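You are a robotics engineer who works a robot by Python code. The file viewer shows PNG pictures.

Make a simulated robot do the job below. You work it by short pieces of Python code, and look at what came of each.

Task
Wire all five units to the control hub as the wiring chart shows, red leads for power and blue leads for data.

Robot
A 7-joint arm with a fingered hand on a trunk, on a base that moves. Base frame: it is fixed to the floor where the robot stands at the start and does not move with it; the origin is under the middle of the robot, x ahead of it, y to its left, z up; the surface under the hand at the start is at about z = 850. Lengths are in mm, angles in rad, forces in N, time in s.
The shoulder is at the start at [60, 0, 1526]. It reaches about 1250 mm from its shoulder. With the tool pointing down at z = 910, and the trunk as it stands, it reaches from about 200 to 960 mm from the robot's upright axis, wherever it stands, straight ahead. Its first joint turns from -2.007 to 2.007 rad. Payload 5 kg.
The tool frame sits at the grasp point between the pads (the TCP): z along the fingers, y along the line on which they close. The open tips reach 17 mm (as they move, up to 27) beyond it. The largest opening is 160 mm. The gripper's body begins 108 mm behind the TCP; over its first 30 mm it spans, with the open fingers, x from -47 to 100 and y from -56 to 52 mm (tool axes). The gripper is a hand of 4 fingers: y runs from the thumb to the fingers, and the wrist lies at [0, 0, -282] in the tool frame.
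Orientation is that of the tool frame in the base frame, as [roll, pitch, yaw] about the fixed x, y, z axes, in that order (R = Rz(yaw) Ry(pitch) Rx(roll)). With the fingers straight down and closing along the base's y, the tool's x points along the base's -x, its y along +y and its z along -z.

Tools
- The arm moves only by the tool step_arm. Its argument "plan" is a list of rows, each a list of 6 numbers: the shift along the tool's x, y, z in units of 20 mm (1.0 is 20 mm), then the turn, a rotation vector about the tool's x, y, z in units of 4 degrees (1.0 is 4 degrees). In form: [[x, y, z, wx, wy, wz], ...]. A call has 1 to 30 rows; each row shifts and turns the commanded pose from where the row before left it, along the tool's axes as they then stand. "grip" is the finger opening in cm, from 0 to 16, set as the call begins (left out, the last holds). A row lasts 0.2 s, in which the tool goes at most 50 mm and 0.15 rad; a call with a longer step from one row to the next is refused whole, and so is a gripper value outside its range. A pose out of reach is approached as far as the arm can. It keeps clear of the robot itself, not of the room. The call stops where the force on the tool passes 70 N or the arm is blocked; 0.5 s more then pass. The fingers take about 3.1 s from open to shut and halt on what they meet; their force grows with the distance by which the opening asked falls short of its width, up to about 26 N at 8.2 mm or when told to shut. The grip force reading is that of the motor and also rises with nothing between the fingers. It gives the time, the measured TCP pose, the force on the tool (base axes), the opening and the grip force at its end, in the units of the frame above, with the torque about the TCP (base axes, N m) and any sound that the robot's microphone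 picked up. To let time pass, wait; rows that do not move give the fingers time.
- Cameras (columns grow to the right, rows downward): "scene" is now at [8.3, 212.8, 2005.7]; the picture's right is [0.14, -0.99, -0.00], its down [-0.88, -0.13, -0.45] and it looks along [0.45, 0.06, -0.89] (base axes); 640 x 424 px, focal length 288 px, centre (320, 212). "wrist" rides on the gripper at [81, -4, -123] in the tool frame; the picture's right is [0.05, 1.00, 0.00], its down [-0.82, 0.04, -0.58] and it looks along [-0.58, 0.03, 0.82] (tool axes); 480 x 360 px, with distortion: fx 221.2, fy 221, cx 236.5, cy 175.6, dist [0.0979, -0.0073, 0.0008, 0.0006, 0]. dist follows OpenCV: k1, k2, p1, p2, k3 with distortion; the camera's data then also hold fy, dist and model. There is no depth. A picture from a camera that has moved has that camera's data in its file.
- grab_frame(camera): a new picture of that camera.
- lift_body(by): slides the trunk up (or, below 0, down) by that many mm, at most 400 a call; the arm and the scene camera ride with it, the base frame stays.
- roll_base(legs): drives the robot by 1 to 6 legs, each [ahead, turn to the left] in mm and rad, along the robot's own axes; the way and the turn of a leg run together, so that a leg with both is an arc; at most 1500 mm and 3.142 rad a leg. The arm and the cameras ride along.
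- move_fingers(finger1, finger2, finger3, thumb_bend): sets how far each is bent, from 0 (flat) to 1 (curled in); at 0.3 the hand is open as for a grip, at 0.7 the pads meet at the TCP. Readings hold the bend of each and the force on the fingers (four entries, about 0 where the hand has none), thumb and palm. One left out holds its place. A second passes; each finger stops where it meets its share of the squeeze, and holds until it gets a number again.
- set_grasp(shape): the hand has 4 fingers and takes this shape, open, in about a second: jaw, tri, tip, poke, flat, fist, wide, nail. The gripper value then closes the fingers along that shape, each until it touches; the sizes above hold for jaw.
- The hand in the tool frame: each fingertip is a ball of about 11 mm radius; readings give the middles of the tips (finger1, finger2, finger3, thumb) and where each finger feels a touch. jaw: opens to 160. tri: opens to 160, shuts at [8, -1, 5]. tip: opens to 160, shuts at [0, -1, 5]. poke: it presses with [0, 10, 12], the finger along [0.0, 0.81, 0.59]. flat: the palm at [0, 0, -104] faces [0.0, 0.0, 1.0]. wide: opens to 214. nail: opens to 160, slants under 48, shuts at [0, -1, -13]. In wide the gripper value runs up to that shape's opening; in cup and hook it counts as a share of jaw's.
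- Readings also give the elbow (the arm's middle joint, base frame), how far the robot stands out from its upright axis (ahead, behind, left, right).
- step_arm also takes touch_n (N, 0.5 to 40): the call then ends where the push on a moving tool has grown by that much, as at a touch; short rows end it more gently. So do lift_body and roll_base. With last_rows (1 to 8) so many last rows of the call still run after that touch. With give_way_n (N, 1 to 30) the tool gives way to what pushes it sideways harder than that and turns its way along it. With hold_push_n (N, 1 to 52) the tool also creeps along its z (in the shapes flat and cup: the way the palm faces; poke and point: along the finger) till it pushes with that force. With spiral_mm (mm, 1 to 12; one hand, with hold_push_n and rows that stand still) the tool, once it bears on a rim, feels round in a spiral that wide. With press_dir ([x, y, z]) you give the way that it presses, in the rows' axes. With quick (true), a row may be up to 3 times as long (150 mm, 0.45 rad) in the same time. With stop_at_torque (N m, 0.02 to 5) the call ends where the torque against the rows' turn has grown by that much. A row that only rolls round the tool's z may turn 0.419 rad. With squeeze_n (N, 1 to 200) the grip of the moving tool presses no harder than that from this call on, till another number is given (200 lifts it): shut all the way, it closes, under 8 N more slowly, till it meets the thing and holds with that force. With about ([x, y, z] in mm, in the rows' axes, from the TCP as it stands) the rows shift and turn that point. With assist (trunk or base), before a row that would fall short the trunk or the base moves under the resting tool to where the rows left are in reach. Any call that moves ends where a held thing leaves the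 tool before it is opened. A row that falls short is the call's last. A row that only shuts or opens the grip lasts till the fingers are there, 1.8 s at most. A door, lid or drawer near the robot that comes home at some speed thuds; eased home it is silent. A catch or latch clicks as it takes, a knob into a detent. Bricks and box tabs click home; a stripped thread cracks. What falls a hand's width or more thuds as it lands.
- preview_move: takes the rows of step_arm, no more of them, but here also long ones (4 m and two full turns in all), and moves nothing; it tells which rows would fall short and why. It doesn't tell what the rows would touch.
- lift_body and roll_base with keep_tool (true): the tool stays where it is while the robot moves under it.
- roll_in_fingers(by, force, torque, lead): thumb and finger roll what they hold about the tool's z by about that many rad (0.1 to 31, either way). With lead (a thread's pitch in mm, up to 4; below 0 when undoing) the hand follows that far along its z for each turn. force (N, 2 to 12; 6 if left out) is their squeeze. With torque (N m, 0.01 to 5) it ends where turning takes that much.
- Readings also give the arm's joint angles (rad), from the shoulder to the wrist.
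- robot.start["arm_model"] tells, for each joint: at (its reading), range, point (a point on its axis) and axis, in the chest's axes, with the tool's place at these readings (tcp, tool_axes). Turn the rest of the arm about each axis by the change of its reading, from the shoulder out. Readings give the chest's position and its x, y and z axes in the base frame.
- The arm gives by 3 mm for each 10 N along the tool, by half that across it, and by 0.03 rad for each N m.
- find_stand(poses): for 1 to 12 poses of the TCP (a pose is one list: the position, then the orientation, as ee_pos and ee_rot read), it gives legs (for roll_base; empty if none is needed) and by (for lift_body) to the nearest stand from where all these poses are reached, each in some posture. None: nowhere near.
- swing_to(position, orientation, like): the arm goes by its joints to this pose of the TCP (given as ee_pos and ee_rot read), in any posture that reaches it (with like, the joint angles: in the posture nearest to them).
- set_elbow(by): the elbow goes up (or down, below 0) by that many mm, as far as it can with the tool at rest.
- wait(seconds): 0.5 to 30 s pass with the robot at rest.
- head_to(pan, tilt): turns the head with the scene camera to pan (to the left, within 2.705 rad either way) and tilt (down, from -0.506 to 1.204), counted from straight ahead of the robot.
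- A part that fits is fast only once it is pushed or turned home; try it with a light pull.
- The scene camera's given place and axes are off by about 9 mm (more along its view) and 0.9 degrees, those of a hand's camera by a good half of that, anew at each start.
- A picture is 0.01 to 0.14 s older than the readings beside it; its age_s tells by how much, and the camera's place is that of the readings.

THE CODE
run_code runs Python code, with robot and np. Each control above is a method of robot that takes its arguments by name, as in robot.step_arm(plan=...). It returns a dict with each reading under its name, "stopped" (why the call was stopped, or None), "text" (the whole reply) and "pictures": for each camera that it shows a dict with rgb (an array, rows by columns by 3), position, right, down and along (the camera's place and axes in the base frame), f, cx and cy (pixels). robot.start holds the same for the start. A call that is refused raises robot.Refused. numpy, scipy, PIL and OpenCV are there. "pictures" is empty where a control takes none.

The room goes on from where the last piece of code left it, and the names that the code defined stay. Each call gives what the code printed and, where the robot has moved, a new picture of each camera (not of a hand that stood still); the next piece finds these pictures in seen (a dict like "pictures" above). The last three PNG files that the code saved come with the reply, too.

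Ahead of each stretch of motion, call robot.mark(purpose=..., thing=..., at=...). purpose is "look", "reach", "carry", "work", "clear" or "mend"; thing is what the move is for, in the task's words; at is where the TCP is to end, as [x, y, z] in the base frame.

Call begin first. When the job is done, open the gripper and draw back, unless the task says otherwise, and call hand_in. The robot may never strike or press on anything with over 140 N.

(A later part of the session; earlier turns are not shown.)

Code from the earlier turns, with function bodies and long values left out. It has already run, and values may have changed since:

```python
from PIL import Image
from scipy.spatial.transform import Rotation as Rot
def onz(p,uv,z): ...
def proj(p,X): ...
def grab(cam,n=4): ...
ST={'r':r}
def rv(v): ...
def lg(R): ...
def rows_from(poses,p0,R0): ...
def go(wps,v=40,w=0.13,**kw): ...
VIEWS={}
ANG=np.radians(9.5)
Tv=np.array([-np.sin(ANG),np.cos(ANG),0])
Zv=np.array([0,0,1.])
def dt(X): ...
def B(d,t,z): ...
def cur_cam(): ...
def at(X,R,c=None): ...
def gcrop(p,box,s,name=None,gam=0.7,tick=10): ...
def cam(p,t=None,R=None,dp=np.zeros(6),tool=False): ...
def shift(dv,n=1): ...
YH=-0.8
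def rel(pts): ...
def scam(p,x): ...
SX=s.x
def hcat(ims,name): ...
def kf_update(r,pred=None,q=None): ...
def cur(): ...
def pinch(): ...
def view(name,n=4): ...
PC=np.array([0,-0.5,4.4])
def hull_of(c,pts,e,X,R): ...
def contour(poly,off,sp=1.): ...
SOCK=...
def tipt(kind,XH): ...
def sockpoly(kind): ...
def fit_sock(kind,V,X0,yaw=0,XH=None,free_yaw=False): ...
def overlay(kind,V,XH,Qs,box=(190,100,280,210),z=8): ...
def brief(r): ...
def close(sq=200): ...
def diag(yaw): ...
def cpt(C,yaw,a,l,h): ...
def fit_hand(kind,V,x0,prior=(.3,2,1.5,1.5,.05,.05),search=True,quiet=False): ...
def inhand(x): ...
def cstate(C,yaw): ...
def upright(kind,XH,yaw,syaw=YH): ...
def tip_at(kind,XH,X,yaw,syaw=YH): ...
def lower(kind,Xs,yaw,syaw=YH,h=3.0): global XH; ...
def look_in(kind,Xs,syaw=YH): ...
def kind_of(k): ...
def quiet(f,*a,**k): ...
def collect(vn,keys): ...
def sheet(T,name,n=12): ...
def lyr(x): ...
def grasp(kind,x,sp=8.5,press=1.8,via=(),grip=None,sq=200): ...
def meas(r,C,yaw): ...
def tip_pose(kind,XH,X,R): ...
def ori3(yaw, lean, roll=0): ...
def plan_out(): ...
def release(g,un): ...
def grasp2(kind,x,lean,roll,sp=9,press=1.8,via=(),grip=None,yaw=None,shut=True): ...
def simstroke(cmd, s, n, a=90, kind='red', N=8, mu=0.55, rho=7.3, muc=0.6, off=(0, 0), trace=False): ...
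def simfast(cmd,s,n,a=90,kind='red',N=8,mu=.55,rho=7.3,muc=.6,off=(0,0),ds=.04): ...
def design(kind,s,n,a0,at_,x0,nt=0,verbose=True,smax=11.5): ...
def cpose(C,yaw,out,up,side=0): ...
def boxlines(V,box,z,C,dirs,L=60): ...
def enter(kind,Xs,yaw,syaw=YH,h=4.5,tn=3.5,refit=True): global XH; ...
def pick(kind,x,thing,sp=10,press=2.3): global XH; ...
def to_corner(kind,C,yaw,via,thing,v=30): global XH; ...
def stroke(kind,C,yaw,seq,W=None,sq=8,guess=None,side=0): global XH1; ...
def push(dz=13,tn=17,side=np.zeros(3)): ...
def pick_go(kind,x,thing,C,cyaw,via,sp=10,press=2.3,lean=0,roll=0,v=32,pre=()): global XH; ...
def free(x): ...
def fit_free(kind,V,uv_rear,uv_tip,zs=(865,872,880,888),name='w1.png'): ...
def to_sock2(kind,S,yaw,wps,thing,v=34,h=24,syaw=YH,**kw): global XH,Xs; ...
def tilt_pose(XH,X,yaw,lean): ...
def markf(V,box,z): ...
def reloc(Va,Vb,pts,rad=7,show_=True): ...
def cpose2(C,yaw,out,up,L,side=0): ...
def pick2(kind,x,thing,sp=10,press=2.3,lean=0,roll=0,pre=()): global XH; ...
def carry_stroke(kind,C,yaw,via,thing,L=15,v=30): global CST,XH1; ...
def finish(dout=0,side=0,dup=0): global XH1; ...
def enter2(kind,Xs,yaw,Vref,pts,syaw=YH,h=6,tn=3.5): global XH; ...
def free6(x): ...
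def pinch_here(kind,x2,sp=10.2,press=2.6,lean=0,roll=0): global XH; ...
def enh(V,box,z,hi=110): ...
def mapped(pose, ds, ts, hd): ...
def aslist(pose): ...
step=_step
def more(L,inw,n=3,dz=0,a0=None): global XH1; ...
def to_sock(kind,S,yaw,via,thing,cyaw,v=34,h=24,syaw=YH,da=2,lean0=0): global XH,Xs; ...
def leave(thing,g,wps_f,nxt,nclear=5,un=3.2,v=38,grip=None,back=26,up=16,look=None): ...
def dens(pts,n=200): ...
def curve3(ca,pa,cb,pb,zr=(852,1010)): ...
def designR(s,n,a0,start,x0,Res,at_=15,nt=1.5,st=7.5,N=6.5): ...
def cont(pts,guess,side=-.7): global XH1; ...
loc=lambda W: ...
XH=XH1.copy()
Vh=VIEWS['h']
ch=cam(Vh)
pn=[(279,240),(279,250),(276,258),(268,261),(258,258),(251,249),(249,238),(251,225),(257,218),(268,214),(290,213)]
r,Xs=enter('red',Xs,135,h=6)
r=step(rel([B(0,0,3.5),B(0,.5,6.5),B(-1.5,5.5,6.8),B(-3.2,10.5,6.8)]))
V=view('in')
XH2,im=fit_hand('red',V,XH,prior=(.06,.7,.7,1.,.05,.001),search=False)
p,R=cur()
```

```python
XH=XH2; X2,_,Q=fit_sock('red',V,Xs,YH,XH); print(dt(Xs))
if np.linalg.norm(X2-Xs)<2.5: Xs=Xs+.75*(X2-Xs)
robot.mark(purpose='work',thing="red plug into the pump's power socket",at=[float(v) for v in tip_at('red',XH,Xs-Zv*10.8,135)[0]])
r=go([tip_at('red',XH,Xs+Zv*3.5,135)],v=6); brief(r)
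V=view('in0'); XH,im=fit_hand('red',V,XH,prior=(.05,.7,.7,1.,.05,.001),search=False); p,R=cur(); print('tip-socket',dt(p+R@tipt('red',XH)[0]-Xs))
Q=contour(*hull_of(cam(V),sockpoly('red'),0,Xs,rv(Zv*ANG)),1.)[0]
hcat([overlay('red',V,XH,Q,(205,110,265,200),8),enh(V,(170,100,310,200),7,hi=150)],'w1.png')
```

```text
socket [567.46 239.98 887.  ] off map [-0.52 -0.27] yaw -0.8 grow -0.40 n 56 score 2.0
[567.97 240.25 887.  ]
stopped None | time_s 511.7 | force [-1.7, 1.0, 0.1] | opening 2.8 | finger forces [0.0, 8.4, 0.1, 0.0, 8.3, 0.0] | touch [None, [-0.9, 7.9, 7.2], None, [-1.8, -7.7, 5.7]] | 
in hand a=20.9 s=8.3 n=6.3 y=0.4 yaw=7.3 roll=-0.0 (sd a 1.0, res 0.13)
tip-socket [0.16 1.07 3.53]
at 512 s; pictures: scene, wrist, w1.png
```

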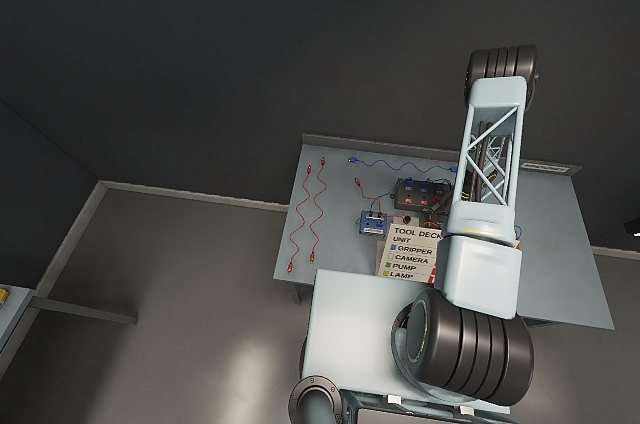

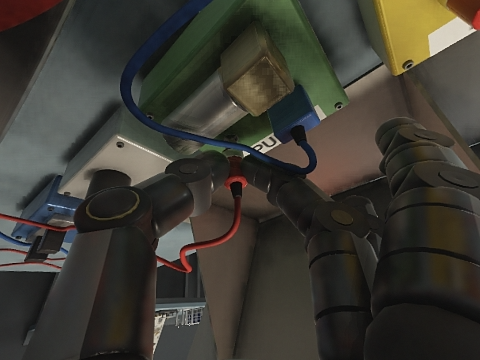

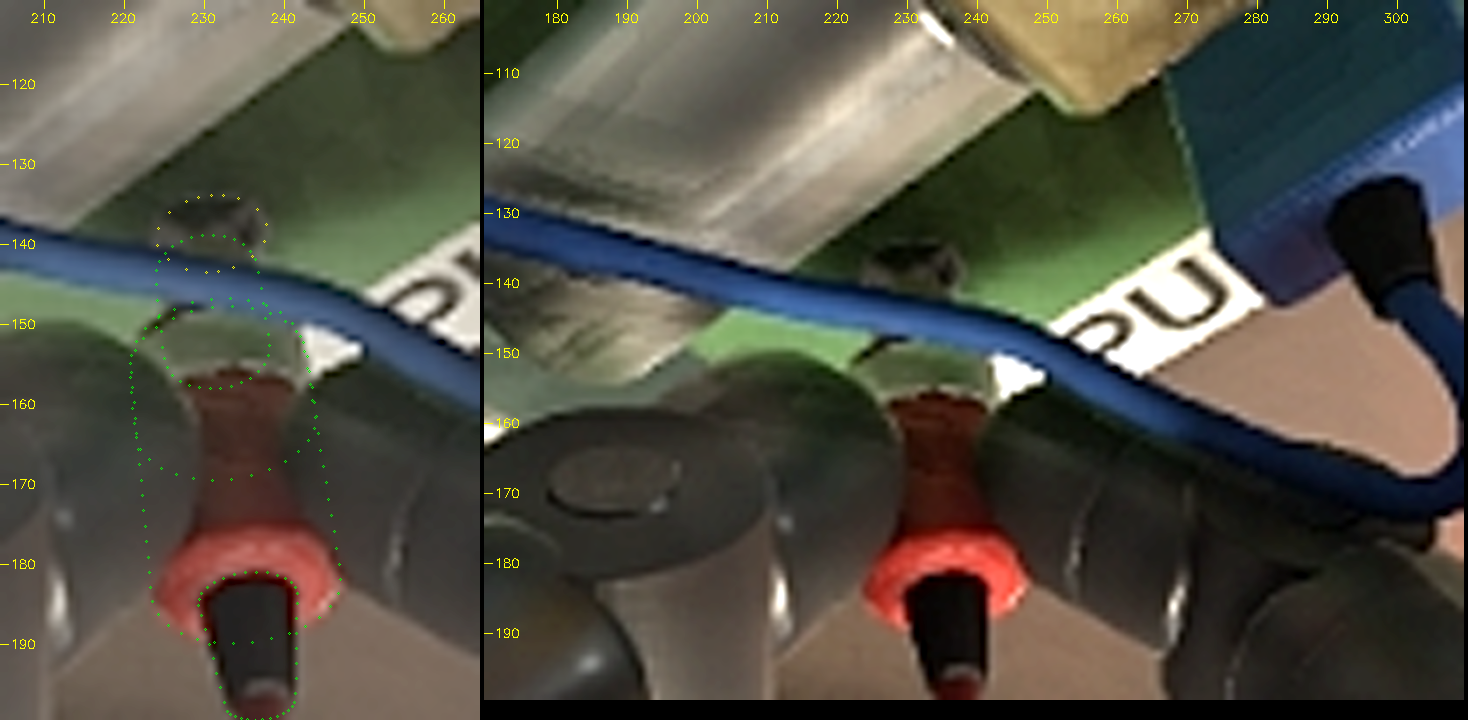

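```python
d0=B(-.1,-.8,-1.5)
r=step(rel([d0,d0-Zv*2.2,d0-Zv*4.4,d0-Zv*6.6]),touch_n=3.5); brief(r)
V=view('in'); XH2,im=fit_hand('red',V,XH,prior=(.05,.7,.7,1.,.05,.001),search=False); p,R=cur(); print('tip-socket',dt(p+R@tipt('red',XH2)[0]-Xs))
Q=contour(*hull_of(cam(V),sockpoly('red'),0,Xs,rv(Zv*ANG)),1.)[0]
hcat([overlay('red',V,XH2,Q,(205,110,265,200),8),enh(V,(170,100,310,200),7,hi=150)],'w1.png')
```

```text
stopped stopped in row 4: the force on the tool changed by as much as was asked; the commanded pose now lies on the row's line, as far along as the tool got | time_s 513.2 | force [-1.7, 0.6, 1.4] | opening 2.5 | finger forces [0.0, 15.3, 0.1, 0.1, 14.8, 0.1] | touch [None, [-0.4, 7.5, 7.1], None, [-1.5, -7.2, 5.7]] | 
in hand a=24.8 s=8.5 n=6.2 y=0.5 yaw=8.9 roll=-0.0 (sd a 1.1, res 0.18)
tip-socket [ 1.69 -0.24 -2.78]
at 513 s; pictures: scene, wrist, w1.png
```

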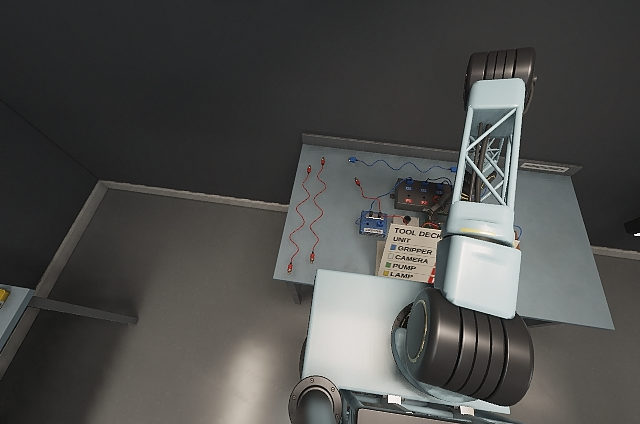

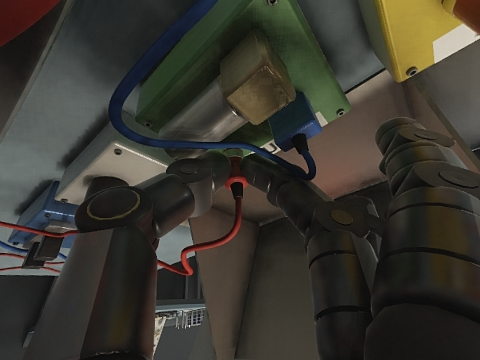

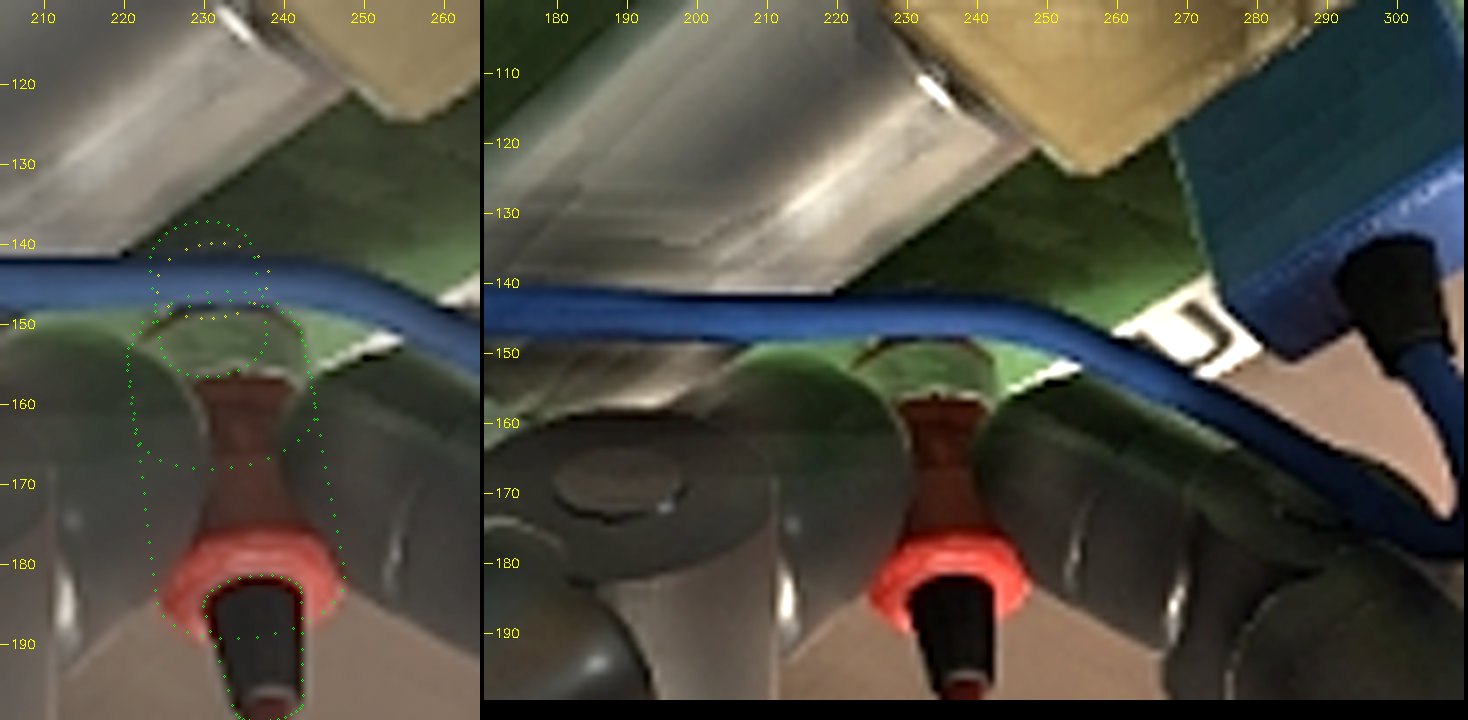

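```python
r=push(12,tn=15); print(pinch()); enh_=enh(VIEWS['in'],(170,100,310,205),7,hi=150); Image.fromarray(enh_).save('w1.png')
```

```text
stopped stopped in row 5: the force on the tool changed by as much as was asked; the commanded pose now lies on the row's line, as far along as the tool got | time_s 514.8 | force [-3.3, 1.0, 4.5] | opening 3.1 | finger forces [0.0, 17.5, 0.0, 0.0, 21.8, 0.0] | touch [None, [-0.4, 7.4, 7.1], None, [0.0, -10.8, 4.5]] | 
[571.99 236.33 910.76]
at 515 s; pictures: scene, wrist, w1.png
```

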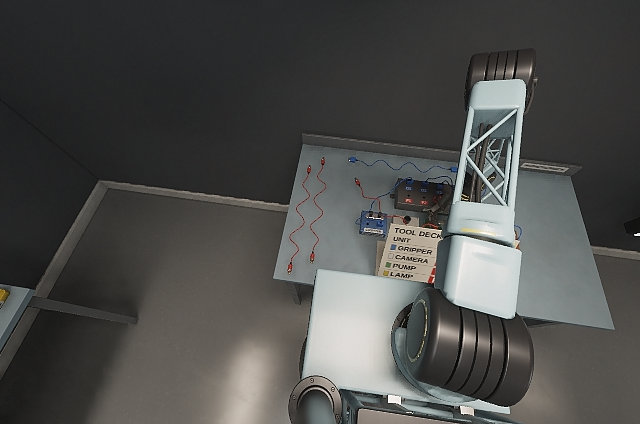

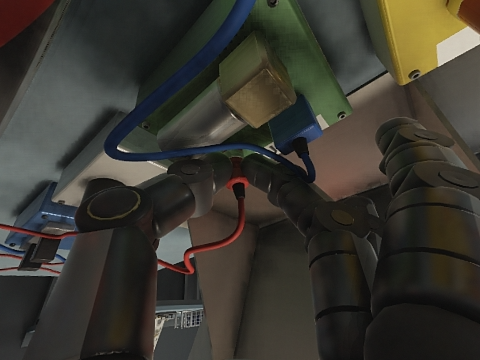

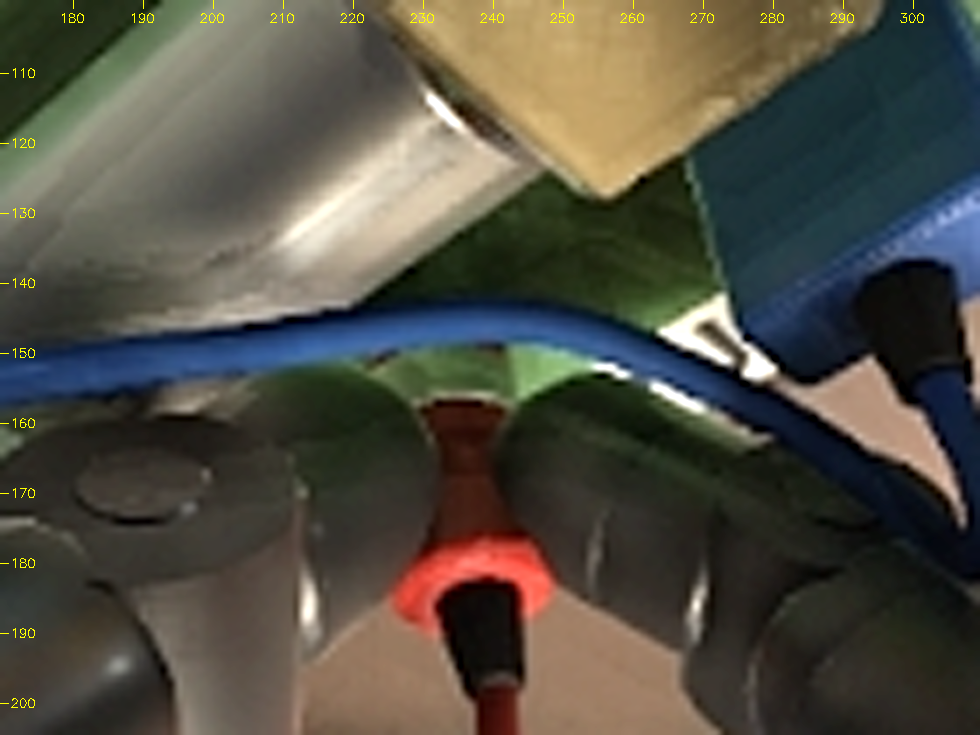

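```python
p,R=cur(); ax0=np.r_[Xs[:2],0]; poses=[]
for ang,dz in((5,0),(10,.5),(13,2),(13,4.2),(13,6.4),(13,8.6),(13,8.6)):
    Q_=rv(Zv*np.radians(ang)); poses.append((ax0+Q_@(p-ax0)-Zv*dz,Q_@R))
r=step(rows_from(poses,p,R),touch_n=21,squeeze_n=200); brief(r); print(pinch())
V=view('in'); Image.fromarray(enh(V,(170,100,310,205),7,hi=150)).save('w1.png')
```

```text
stopped None | time_s 516.3 | force [-4.2, 1.7, 21.0] | opening 3.1 | finger forces [0.0, 27.1, 0.1, 0.0, 34.1, 0.1] | touch [None, [-1.3, 8.8, 7.1], None, [0.3, -8.7, 3.9]] | 
[572.9  236.97 905.89]
at 516 s; pictures: scene, wrist, w1.png
```

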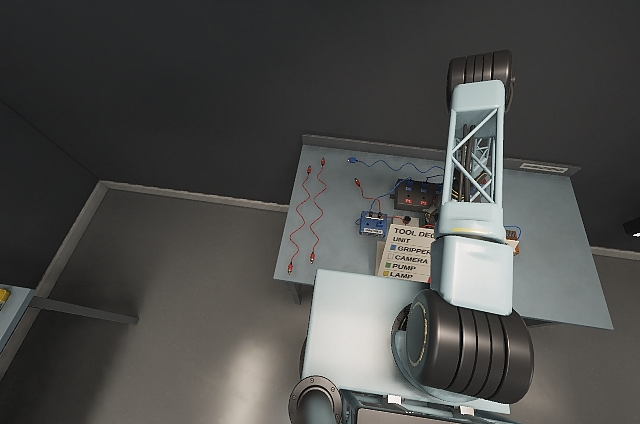

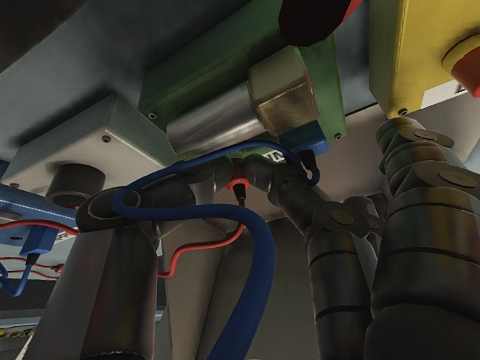

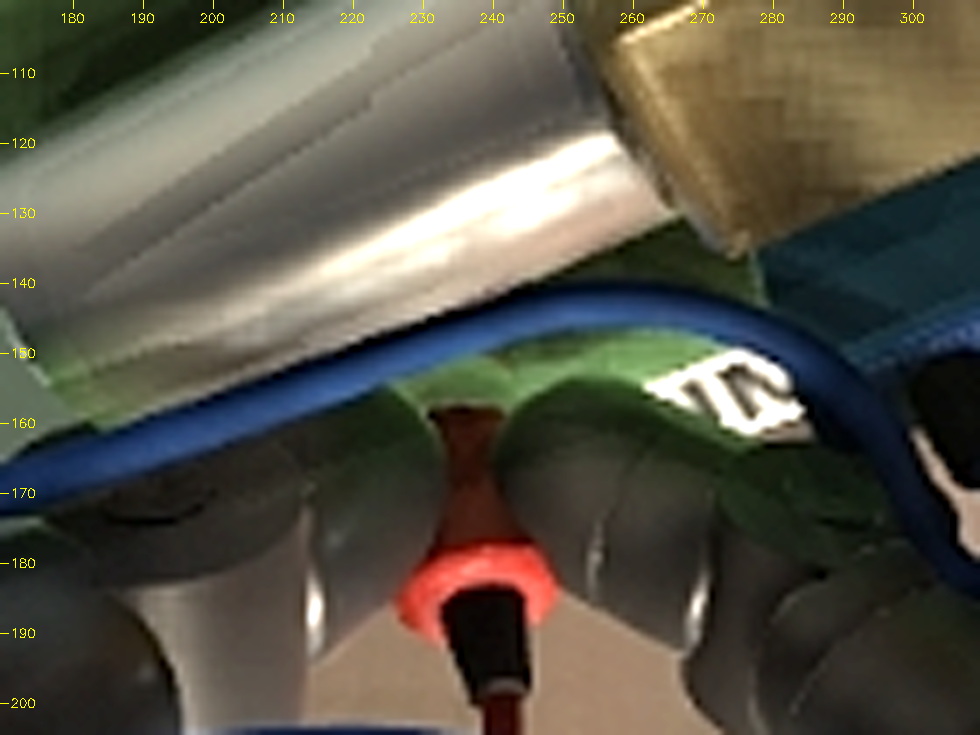

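```python
print(ST['r']['text'])
XH2,im=fit_hand('red',V,XH+[0,.5,0,.5,0,0],prior=(.04,1,1,1.,.05,.001),search=False)
pc,Rcam=cur_cam(); pe=np.array(ST['r']['ee_pos']); R=cur()[1]
for nm_,p in(('kf',cur()[0]),('cam',pc),('ee',pe)): print(nm_,'tip-socket',dt(p+R@tipt('red',XH2)[0]-Xs),'rear',dt(p+R@inhand(XH2)[0]-Xs))
print('axis',dt(R@inhand(XH2)[1][:,0]))
for k in(1,3): print('ball',dt(pe+R@np.array(ST['r']['fingertips'][k])))
hcat([im,gcrop(V,(100,0,400,230),3.5,gam=.5)],'w1.png')
ch=cam(VIEWS['PuPh']); 
for uv in[(213,44),(163,103),(244,85),(192,131)]: print(uv,[dt(onz(ch,np.array(uv,float),z)).round(0) for z in(892,898,905)])
```

```text
time_s: 516.3
ee_pos: [527.6, 326.7, 913.9]
ee_rot: [3.018, 0.375, -0.439]
force: [-4.2, 1.7, 21.0]
ft_torque: [-0.12, -0.03, -0.04]
opening: 3.1
grasp_force: 25.8
shape: tip
bend: [0.26, 0.69, 0.27, 0.69]
finger forces: [0.0, 27.1, 0.1, 0.0, 34.1, 0.1]
fingertips: [[30.2, 94.7, 5.5], [-0.1, 13.7, 7.6], [-30.5, 94.3, 4.3], [0.3, -12.8, 3.0]]
touch: [-, [-1.3, 8.8, 7.1], -, [0.3, -8.7, 3.9]]
joint angles: [0.07, 1.377, -0.398, 1.618, -2.48, -0.703, -1.841]
elbow: [515.8, 479.0, 1586.3]
joints allow a turn about the tool's z of: [5.061, -1.396]
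trunk travel left (down, up): [-882.0, 108.0]
robot x, y, heading: [-40.8, 437.7, 0.172]
stands out: [709.0, 310.0, 350.0, 350.0]
chest position: [-40.7, 440.0, 1530.3]
chest axes: [[0.9854, 0.1702, 0.0008], [-0.1702, 0.9854, -0.0005], [-0.0009, 0.0003, 1.0]]
head pan, tilt: [0.141, 1.1]
in hand a=24.7 s=9.7 n=5.7 y=1.0 yaw=13.1 roll=0.0 (sd a 1.0, res 0.26)
kf tip-socket [ 2.68  0.61 -9.8 ] rear [-1.38 -2.04 28.39]
cam tip-socket [ 2.99  0.78 -7.42] rear [-1.08 -1.87 30.78]
ee tip-socket [ 2.71 -0.33 -5.91] rear [-1.36 -2.98 32.28]
axis [ 0.11  0.07 -0.99]
ball [564.22 224.43 908.47]
ball [580.13 246.09 909.57]
(213, 44) [array([618., 203., 892.]), array([620., 201., 898.]), array([623., 200., 905.])]
(163, 103) [array([617., 255., 892.]), array([620., 251., 898.]), array([622., 247., 905.])]
(244, 85) [array([585., 207., 892.]), array([589., 205., 898.]), array([593., 203., 905.])]
(192, 131) [array([586., 263., 892.]), array([590., 259., 898.]), array([594., 254., 905.])]
at 516 s; pictures: w1.png
```

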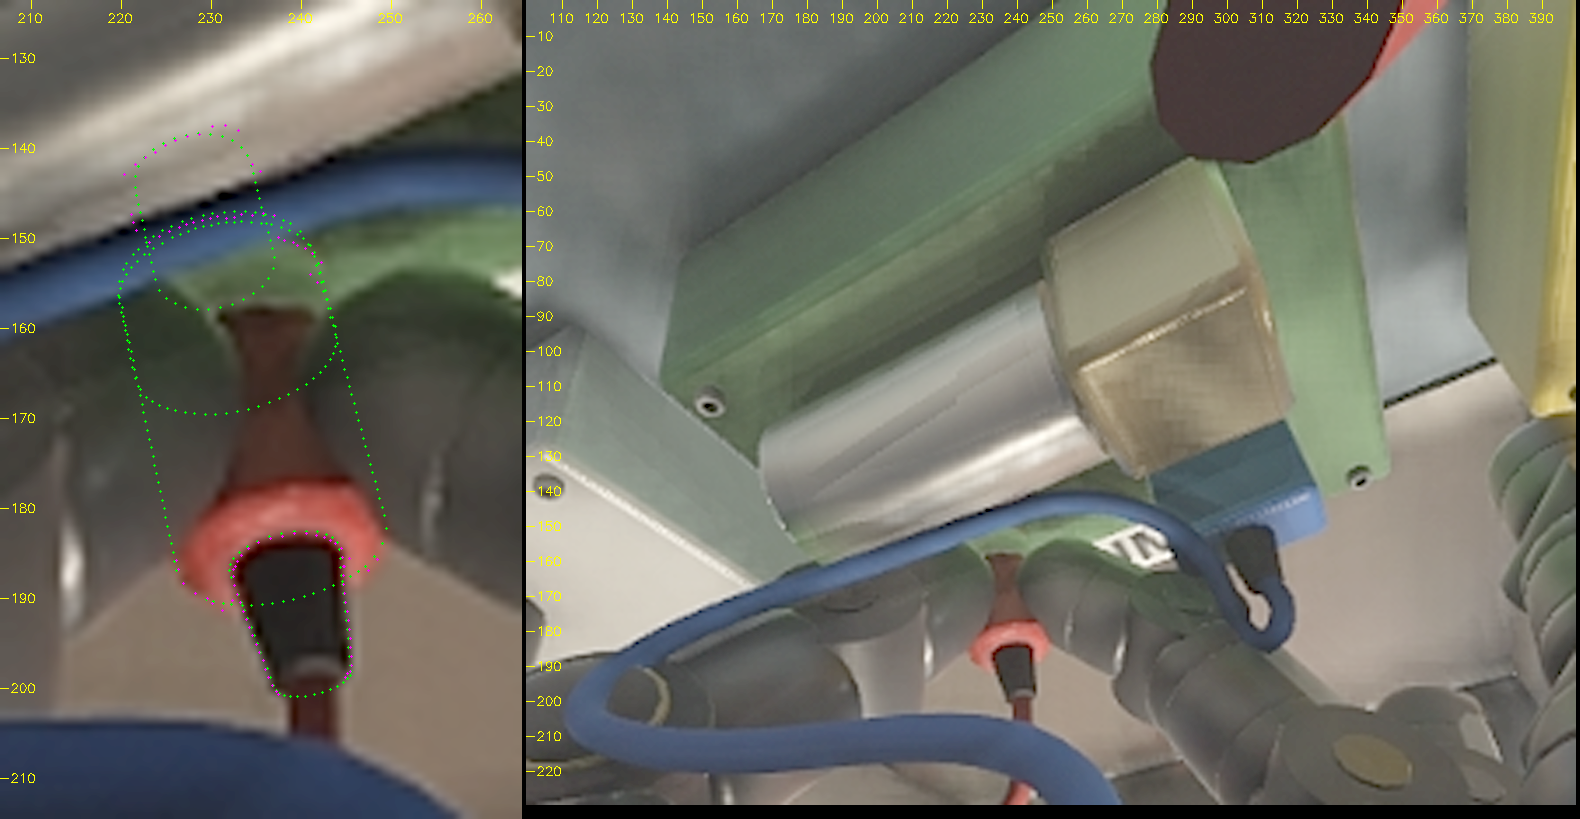

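```python
robot.mark(purpose='mend',thing="red plug in the pump's power socket (grip it higher)",at=[float(v) for v in cur()[0]+B(-5,3,9)])
r=step(shift(B(-.6,.3,4.3),2)); kf_update(r); brief(r); print(pinch())
r=step([[0]*6],grip=2.1); kf_update(r); brief(r); print(pinch(),r['fingertips'])
V=view('in'); Image.fromarray(gcrop(V,(150,90,330,220),6,gam=.5)).save('w1.png')
```

```text
stopped None | time_s 516.9 | force [-1.7, 2.2, 9.3] | opening 3.2 | finger forces [0.1, 26.3, 0.0, 0.1, 28.3, 0.1] | touch [None, [-1.0, 8.9, 7.2], None, [-1.4, -6.9, 4.9]] | 
[572.99 236.55 909.35]
stopped None | time_s 519.0 | force [-6.6, 2.1, 1.9] | mean force [-4.27, -0.04, 1.82] | opening 23.1 | finger forces [0.0, 0.0, 0.0, 0.0, 4.5, 0.1] | touch [None, None, None, [10.5, -28.2, -2.9]] | 
[572.14 238.48 909.78] [[30.6, 121.1, -11.0], [-0.7, 18.8, 4.7], [-29.9, 122.6, -13.7], [-0.5, -20.2, 3.7]]
at 519 s; pictures: scene, wrist, w1.png
```

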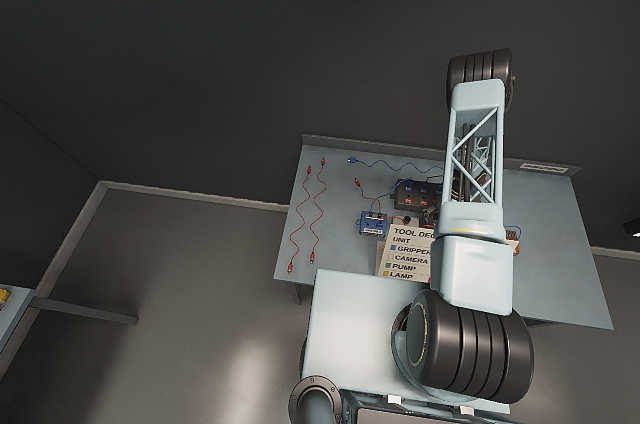

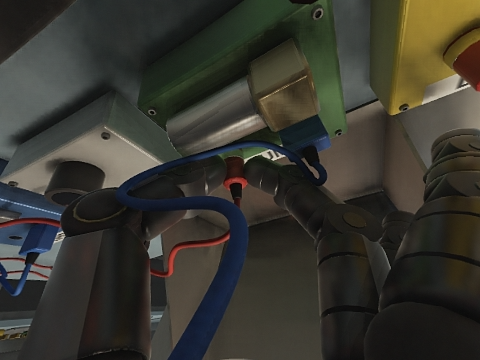

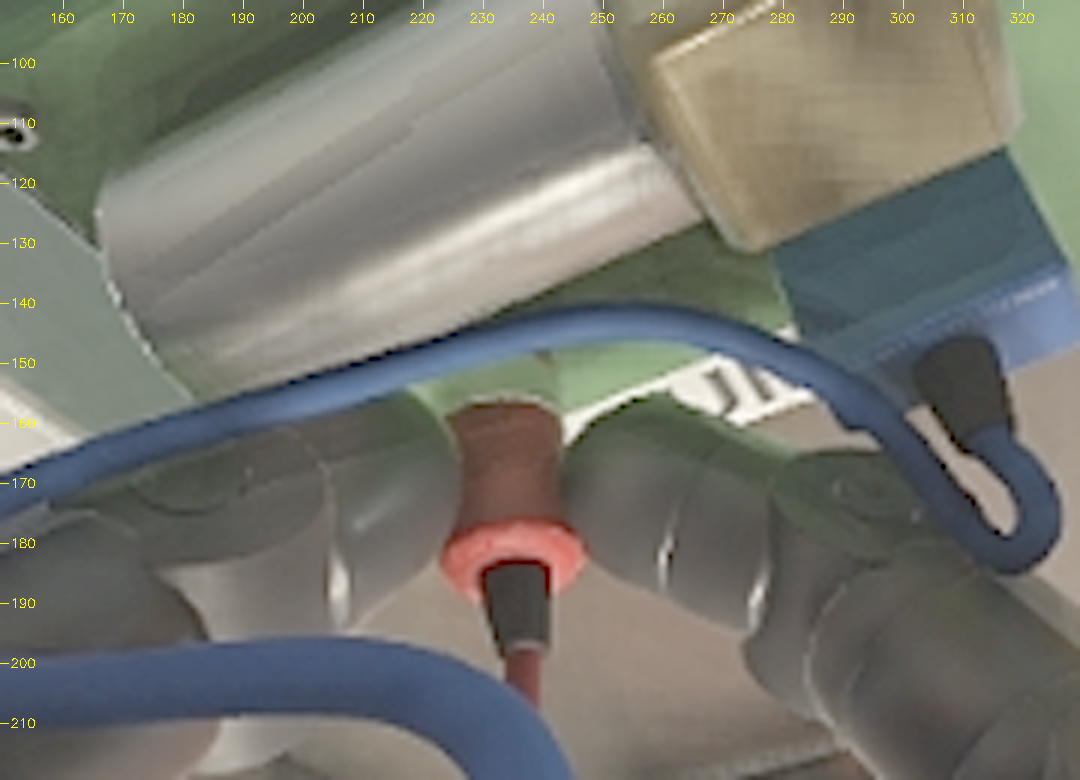

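```python
XH2,im=fit_hand('red',V,[np.radians(21),9.,7,0,.12,0],prior=(.04,2,2,1.5,.04,.001),search=False)
p,R=cur(); Xr=p+R@inhand(XH2)[0]; print('rear-socket',dt(Xr-Xs),'axis',dt(R@inhand(XH2)[1][:,0]))
Pt=np.r_[(.6*Xr+.4*Xs)[:2],Xr[2]-5.8]+diag(140)*-.8; Rn=ori3(140,18,0); print('target',dt(Pt))
P0=p+R@PC
poses=[at(P0+(Pt-P0)*k,Rot.from_matrix(R).__class__.from_rotvec(lg(Rn@R.T)*k).as_matrix()@R) for k in(.3,.65,1)]
r=step(rows_from(poses,p,R),grip=2.5); brief(r); print(pinch(),r['fingertips'])
V=view('in'); XH2,im2=fit_hand('red',V,[np.radians(18),5.8,-.8,0,0,0],prior=(.04,2,2,1.5,.04,.001),search=False); hcat([im,im2,gcrop(V,(170,110,310,220),5,gam=.5)],'w1.png')
```

```text
in hand a=19.9 s=8.0 n=8.1 y=0.5 yaw=6.5 roll=-0.0 (sd a 1.1, res 0.24)
rear-socket [-2.54  1.82 31.16] axis [-0.03  0.01 -1.  ]
target [565.45 241.66 912.36]
stopped None | time_s 520.4 | force [-0.1, -0.4, -1.1] | opening 24.1 | finger forces [0.0, 0.0, 0.0, 0.0, 0.0, 0.1] | 
[565.99 241.31 910.59] [[29.4, 124.8, -14.7], [0.5, 23.6, 7.0], [-29.9, 124.2, -14.0], [0.1, -27.3, 4.8]]
in hand a=20.3 s=8.7 n=-1.8 y=-0.5 yaw=2.6 roll=-0.0 (sd a 1.1, res 0.28)
at 520 s; pictures: scene, wrist, w1.png
```

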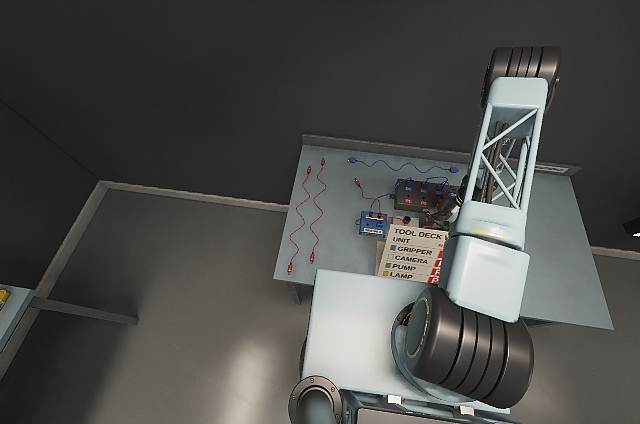

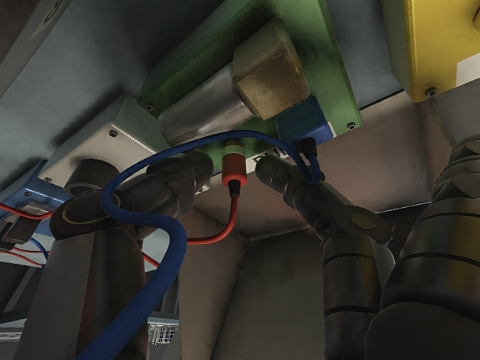

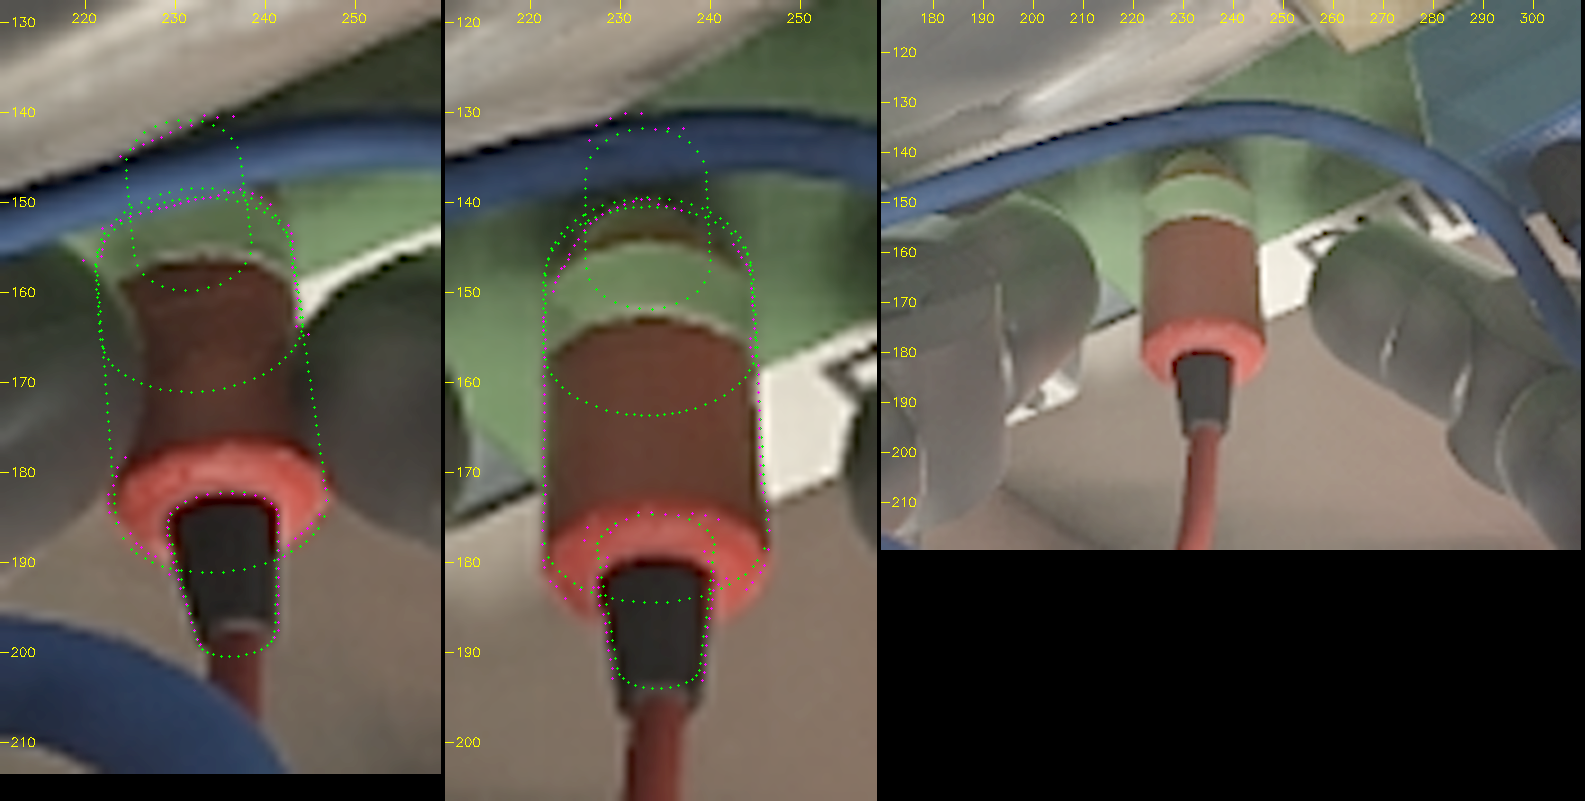

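```python
ims=[]
for g_ in([21,8.5,1.5],[21,10.5,0],[22,7,3]):
    XH2,im=fit_hand('red',V,[np.radians(g_[0]),g_[1],g_[2],-.3,0.03,0],prior=(.06,3,3,1.5,.04,.001),search=False); ims.append(im)
    p,R=cur(); print('  rear-socket',dt(p+R@inhand(XH2)[0]-Xs),'tip',dt(p+R@tipt('red',XH2)[0]-Xs))
print(dt(np.array(ST['r']['ee_pos'])-p),dt(cur_cam()[0]-p))
hcat(ims,'w1.png')
```

```text
in hand a=21.3 s=10.2 n=0.7 y=-0.4 yaw=2.6 roll=0.0 (sd a 1.1, res 0.13)
  rear-socket [-2.93  1.61 33.74] tip [-0.17  1.53 -4.66]
in hand a=21.1 s=10.4 n=0.4 y=-0.4 yaw=2.6 roll=0.0 (sd a 1.1, res 0.12)
  rear-socket [-2.67  1.41 33.99] tip [-0.06  1.44 -4.43]
in hand a=21.7 s=10.0 n=1.0 y=-0.4 yaw=2.7 roll=0.0 (sd a 1.1, res 0.13)
  rear-socket [-3.2   1.83 33.49] tip [-0.25  1.61 -4.9 ]
[ 0.82 -0.94 -2.17] [ 0.15  0.33 -0.92]
at 520 s; pictures: w1.png
```

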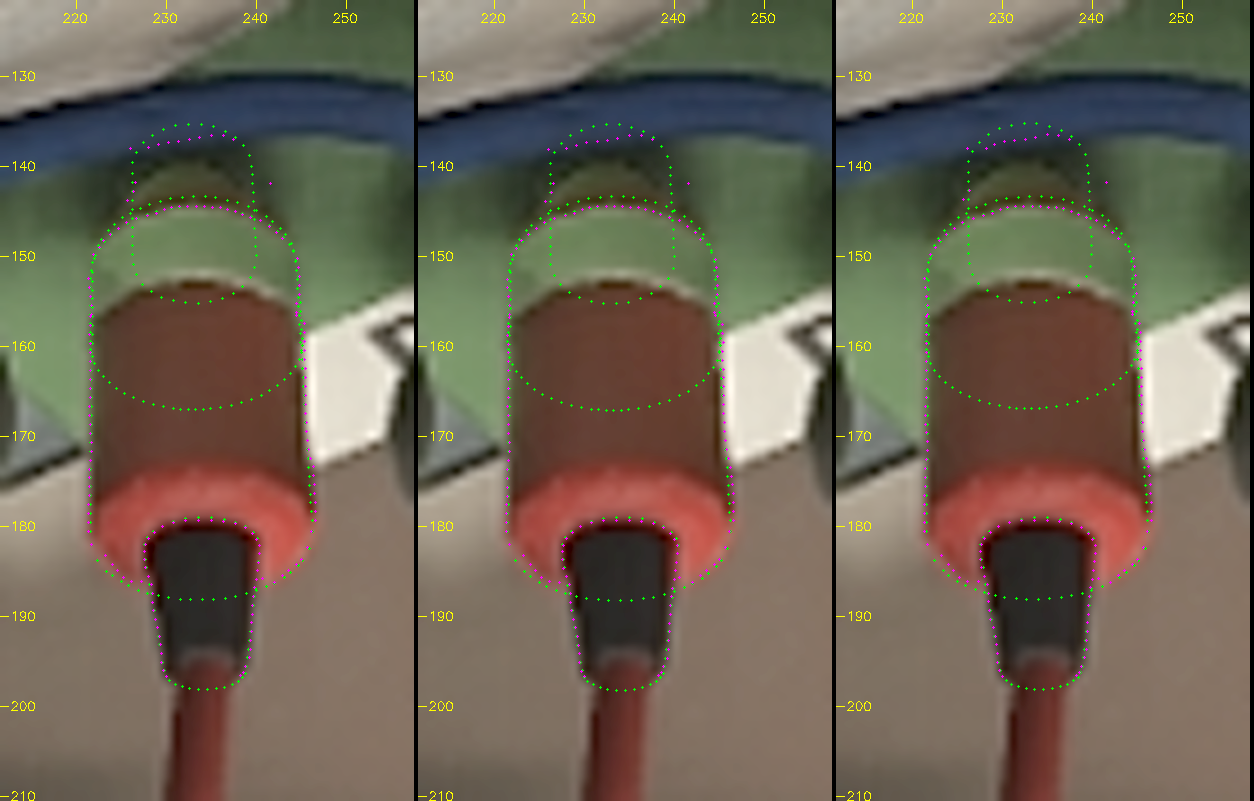

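```python
robot.mark(purpose='work',thing="red plug into the pump's power socket",at=[float(v) for v in cur()[0]+B(1.5,0,-5)])
r=step(shift(B(-.3,.2,3.6),1)); r=close(200); print(r['fingertips'])
p,R=cur(); P0=p+R@PC; poses=[at(P0+B(1.6*k,-.3*k,-dz),rv(Tv*np.radians(3*k))@R) for k,dz in((.6,.8),(1,2.6),(1,4.8),(1,7),(1,9.2),(1,9.2))]
r=step(rows_from(poses,p,R),touch_n=19); brief(r); print(pinch(),dt(np.array(r['ee_pos'])+cur()[1]@PC))
V=view('in'); XH2,im=fit_hand('red',V,[np.radians(20),6.6,.5,-.3,0.03,0],prior=(.06,2,2,1.5,.04,.001),search=False); hcat([im,gcrop(V,(170,110,310,220),5,gam=.5)],'w1.png')
```

```text
stopped None | time_s 522.9 | force [-0.3, 0.9, 0.0] | mean force [-0.21, -0.1, 0.11] | opening 13.4 | finger forces [0.0, 22.3, 0.1, 0.0, 23.0, 0.0] | touch [None, [1.2, 7.3, 5.5], None, [0.4, -9.6, 3.7]] | 
[[29.4, 101.5, 1.5], [-0.4, 14.4, 5.6], [-29.7, 103.0, 1.7], [0.1, -19.4, 2.8]]
stopped None | time_s 524.3 | force [-3.9, 2.2, 15.0] | opening 14.3 | finger forces [0.1, 27.1, 0.0, 0.1, 27.7, 0.1] | touch [None, [1.0, 8.1, 5.4], None, [0.0, -8.8, 2.6]] | 
[567.75 240.43 905.53] [567.67 238.97 909.46]
in hand a=20.1 s=6.9 n=1.5 y=0.1 yaw=2.8 roll=0.0 (sd a 0.9, res 0.16)
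at 524 s; pictures: scene, wrist, w1.png
```

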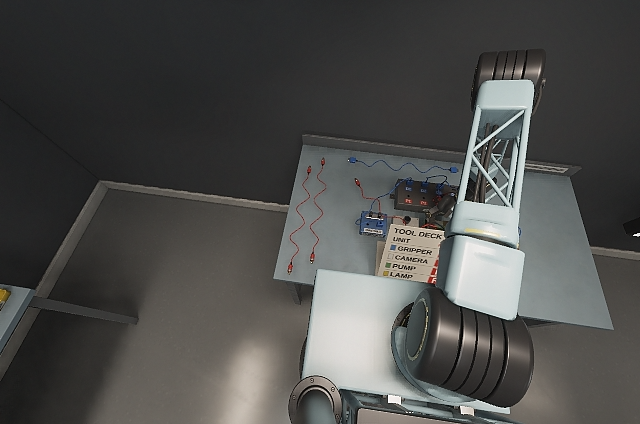

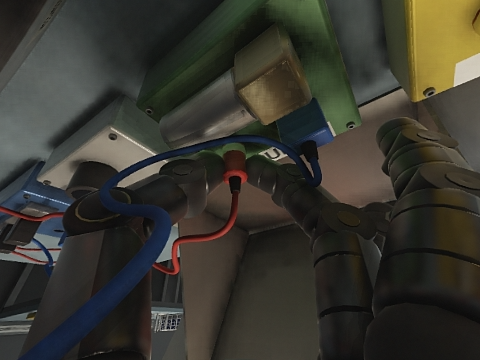

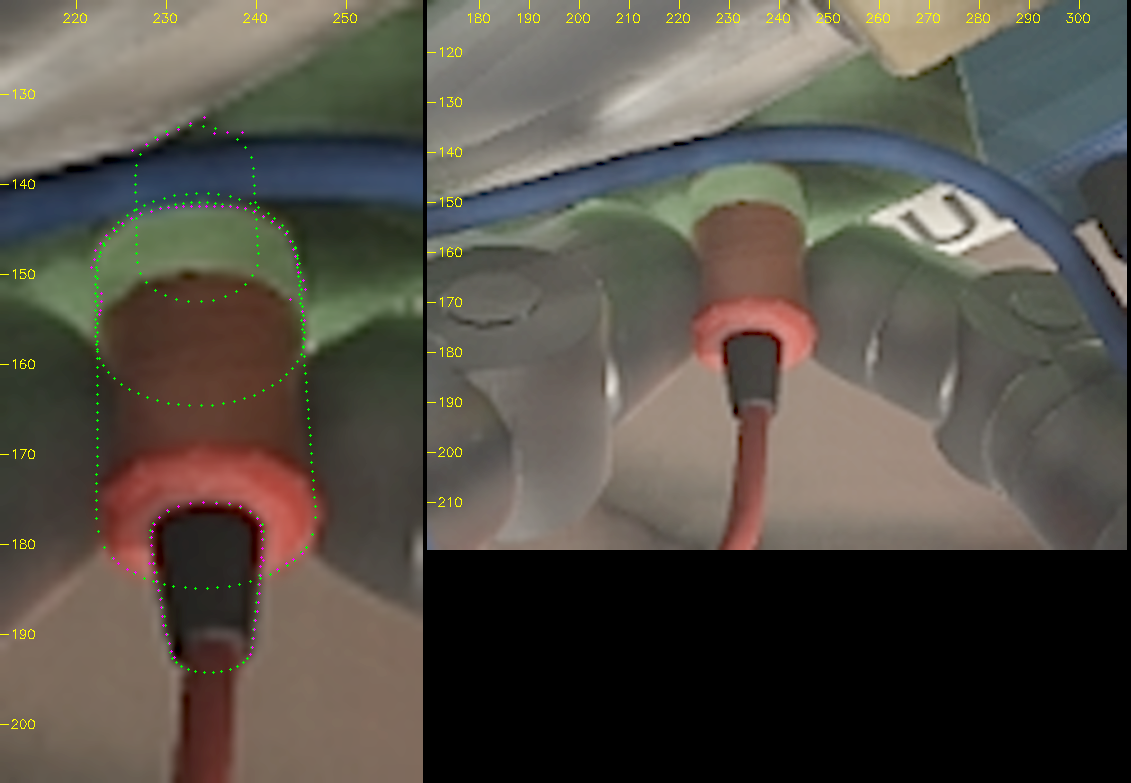

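```python
F=np.array(ST['r']['force']); side=np.r_[F[:2]*.27,0]
r=step(rel([side*.7-Zv*.3,side-Zv*1.0,side*1.15-Zv*2.2,side*1.15-Zv*2.2])); brief(r); print(pinch(),dt(np.array(r['ee_pos'])+cur()[1]@PC),dt(cur_cam()[0]+cur()[1]@PC))
V=view('in'); XH2,im=fit_hand('red',V,XH2,prior=(.06,1,1,1.5,.04,.001),search=False); hcat([im,gcrop(V,(170,110,310,220),5,gam=.5)],'w1.png')
```

```text
stopped None | time_s 525.2 | force [-0.6, 0.5, 10.3] | opening 14.3 | finger forces [0.0, 26.2, 0.0, 0.1, 27.3, 0.0] | touch [None, [1.2, 8.0, 5.4], None, [0.2, -8.7, 3.2]] | 
['heard: snap']
[566.82 241.42 903.71] [567.63 241.11 905.36] [566.93 242.47 904.4 ]
in hand a=16.2 s=7.0 n=2.1 y=0.3 yaw=2.0 roll=0.0 (sd a 0.8, res 0.27)
at 525 s; pictures: scene, wrist, w1.png
```

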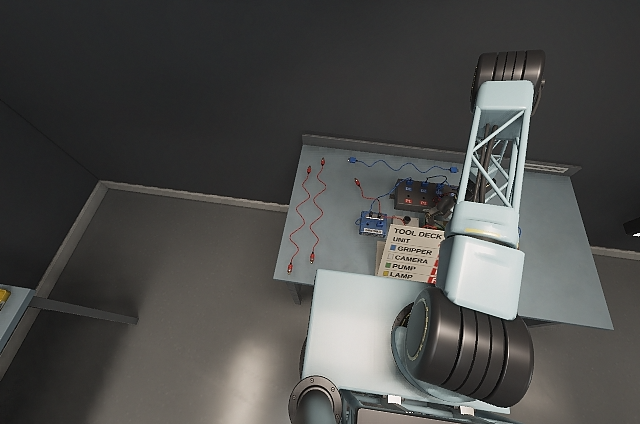

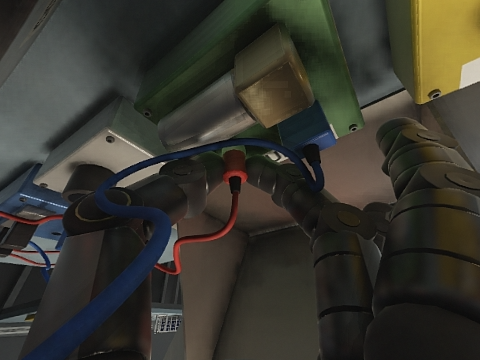

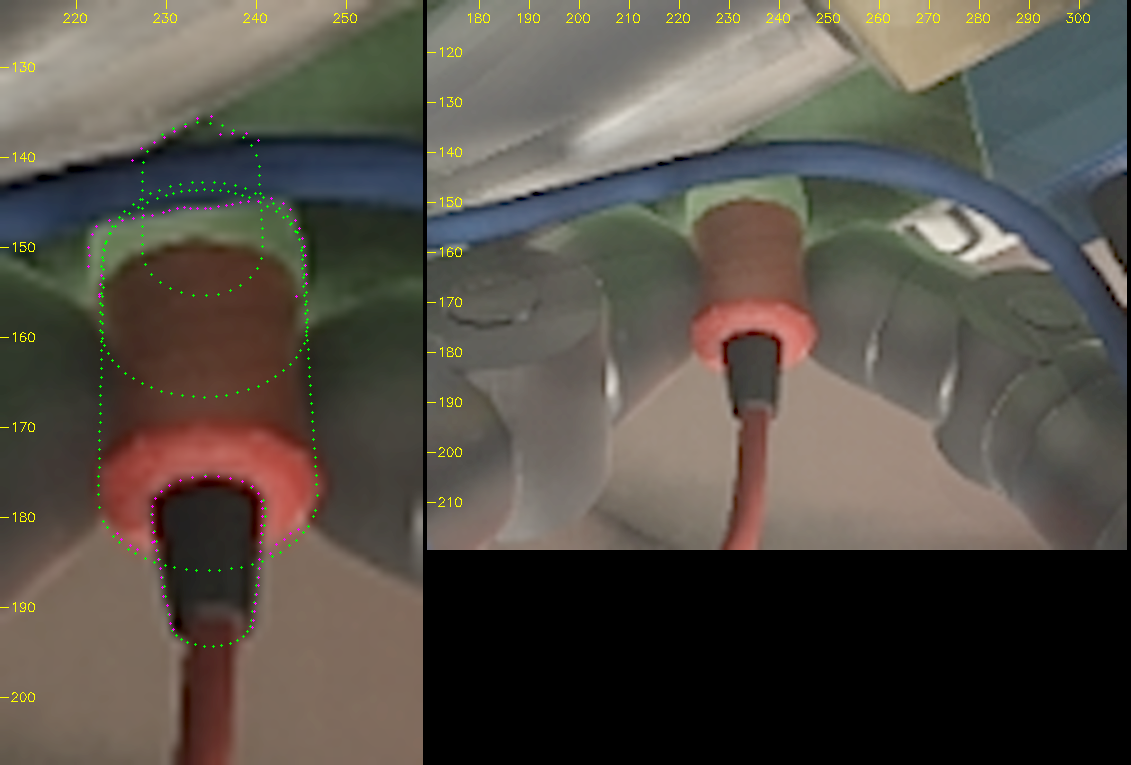

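```python
S0_=grab('scene',4); gcrop(S0_,(330,140,460,245),10,'s1.png',gam=.9,tick=10); S=scam(S0_,SX)
print('scene check', proj(S,SOCK['GP']),proj(S,SOCK['P1']))
gcrop(V,(0,100,330,360),4,'w1.png',gam=.5,tick=20)
```

```text
scene check [366.69 223.33] [407.68 195.32]
at 525 s; pictures: s1.png, w1.png
```

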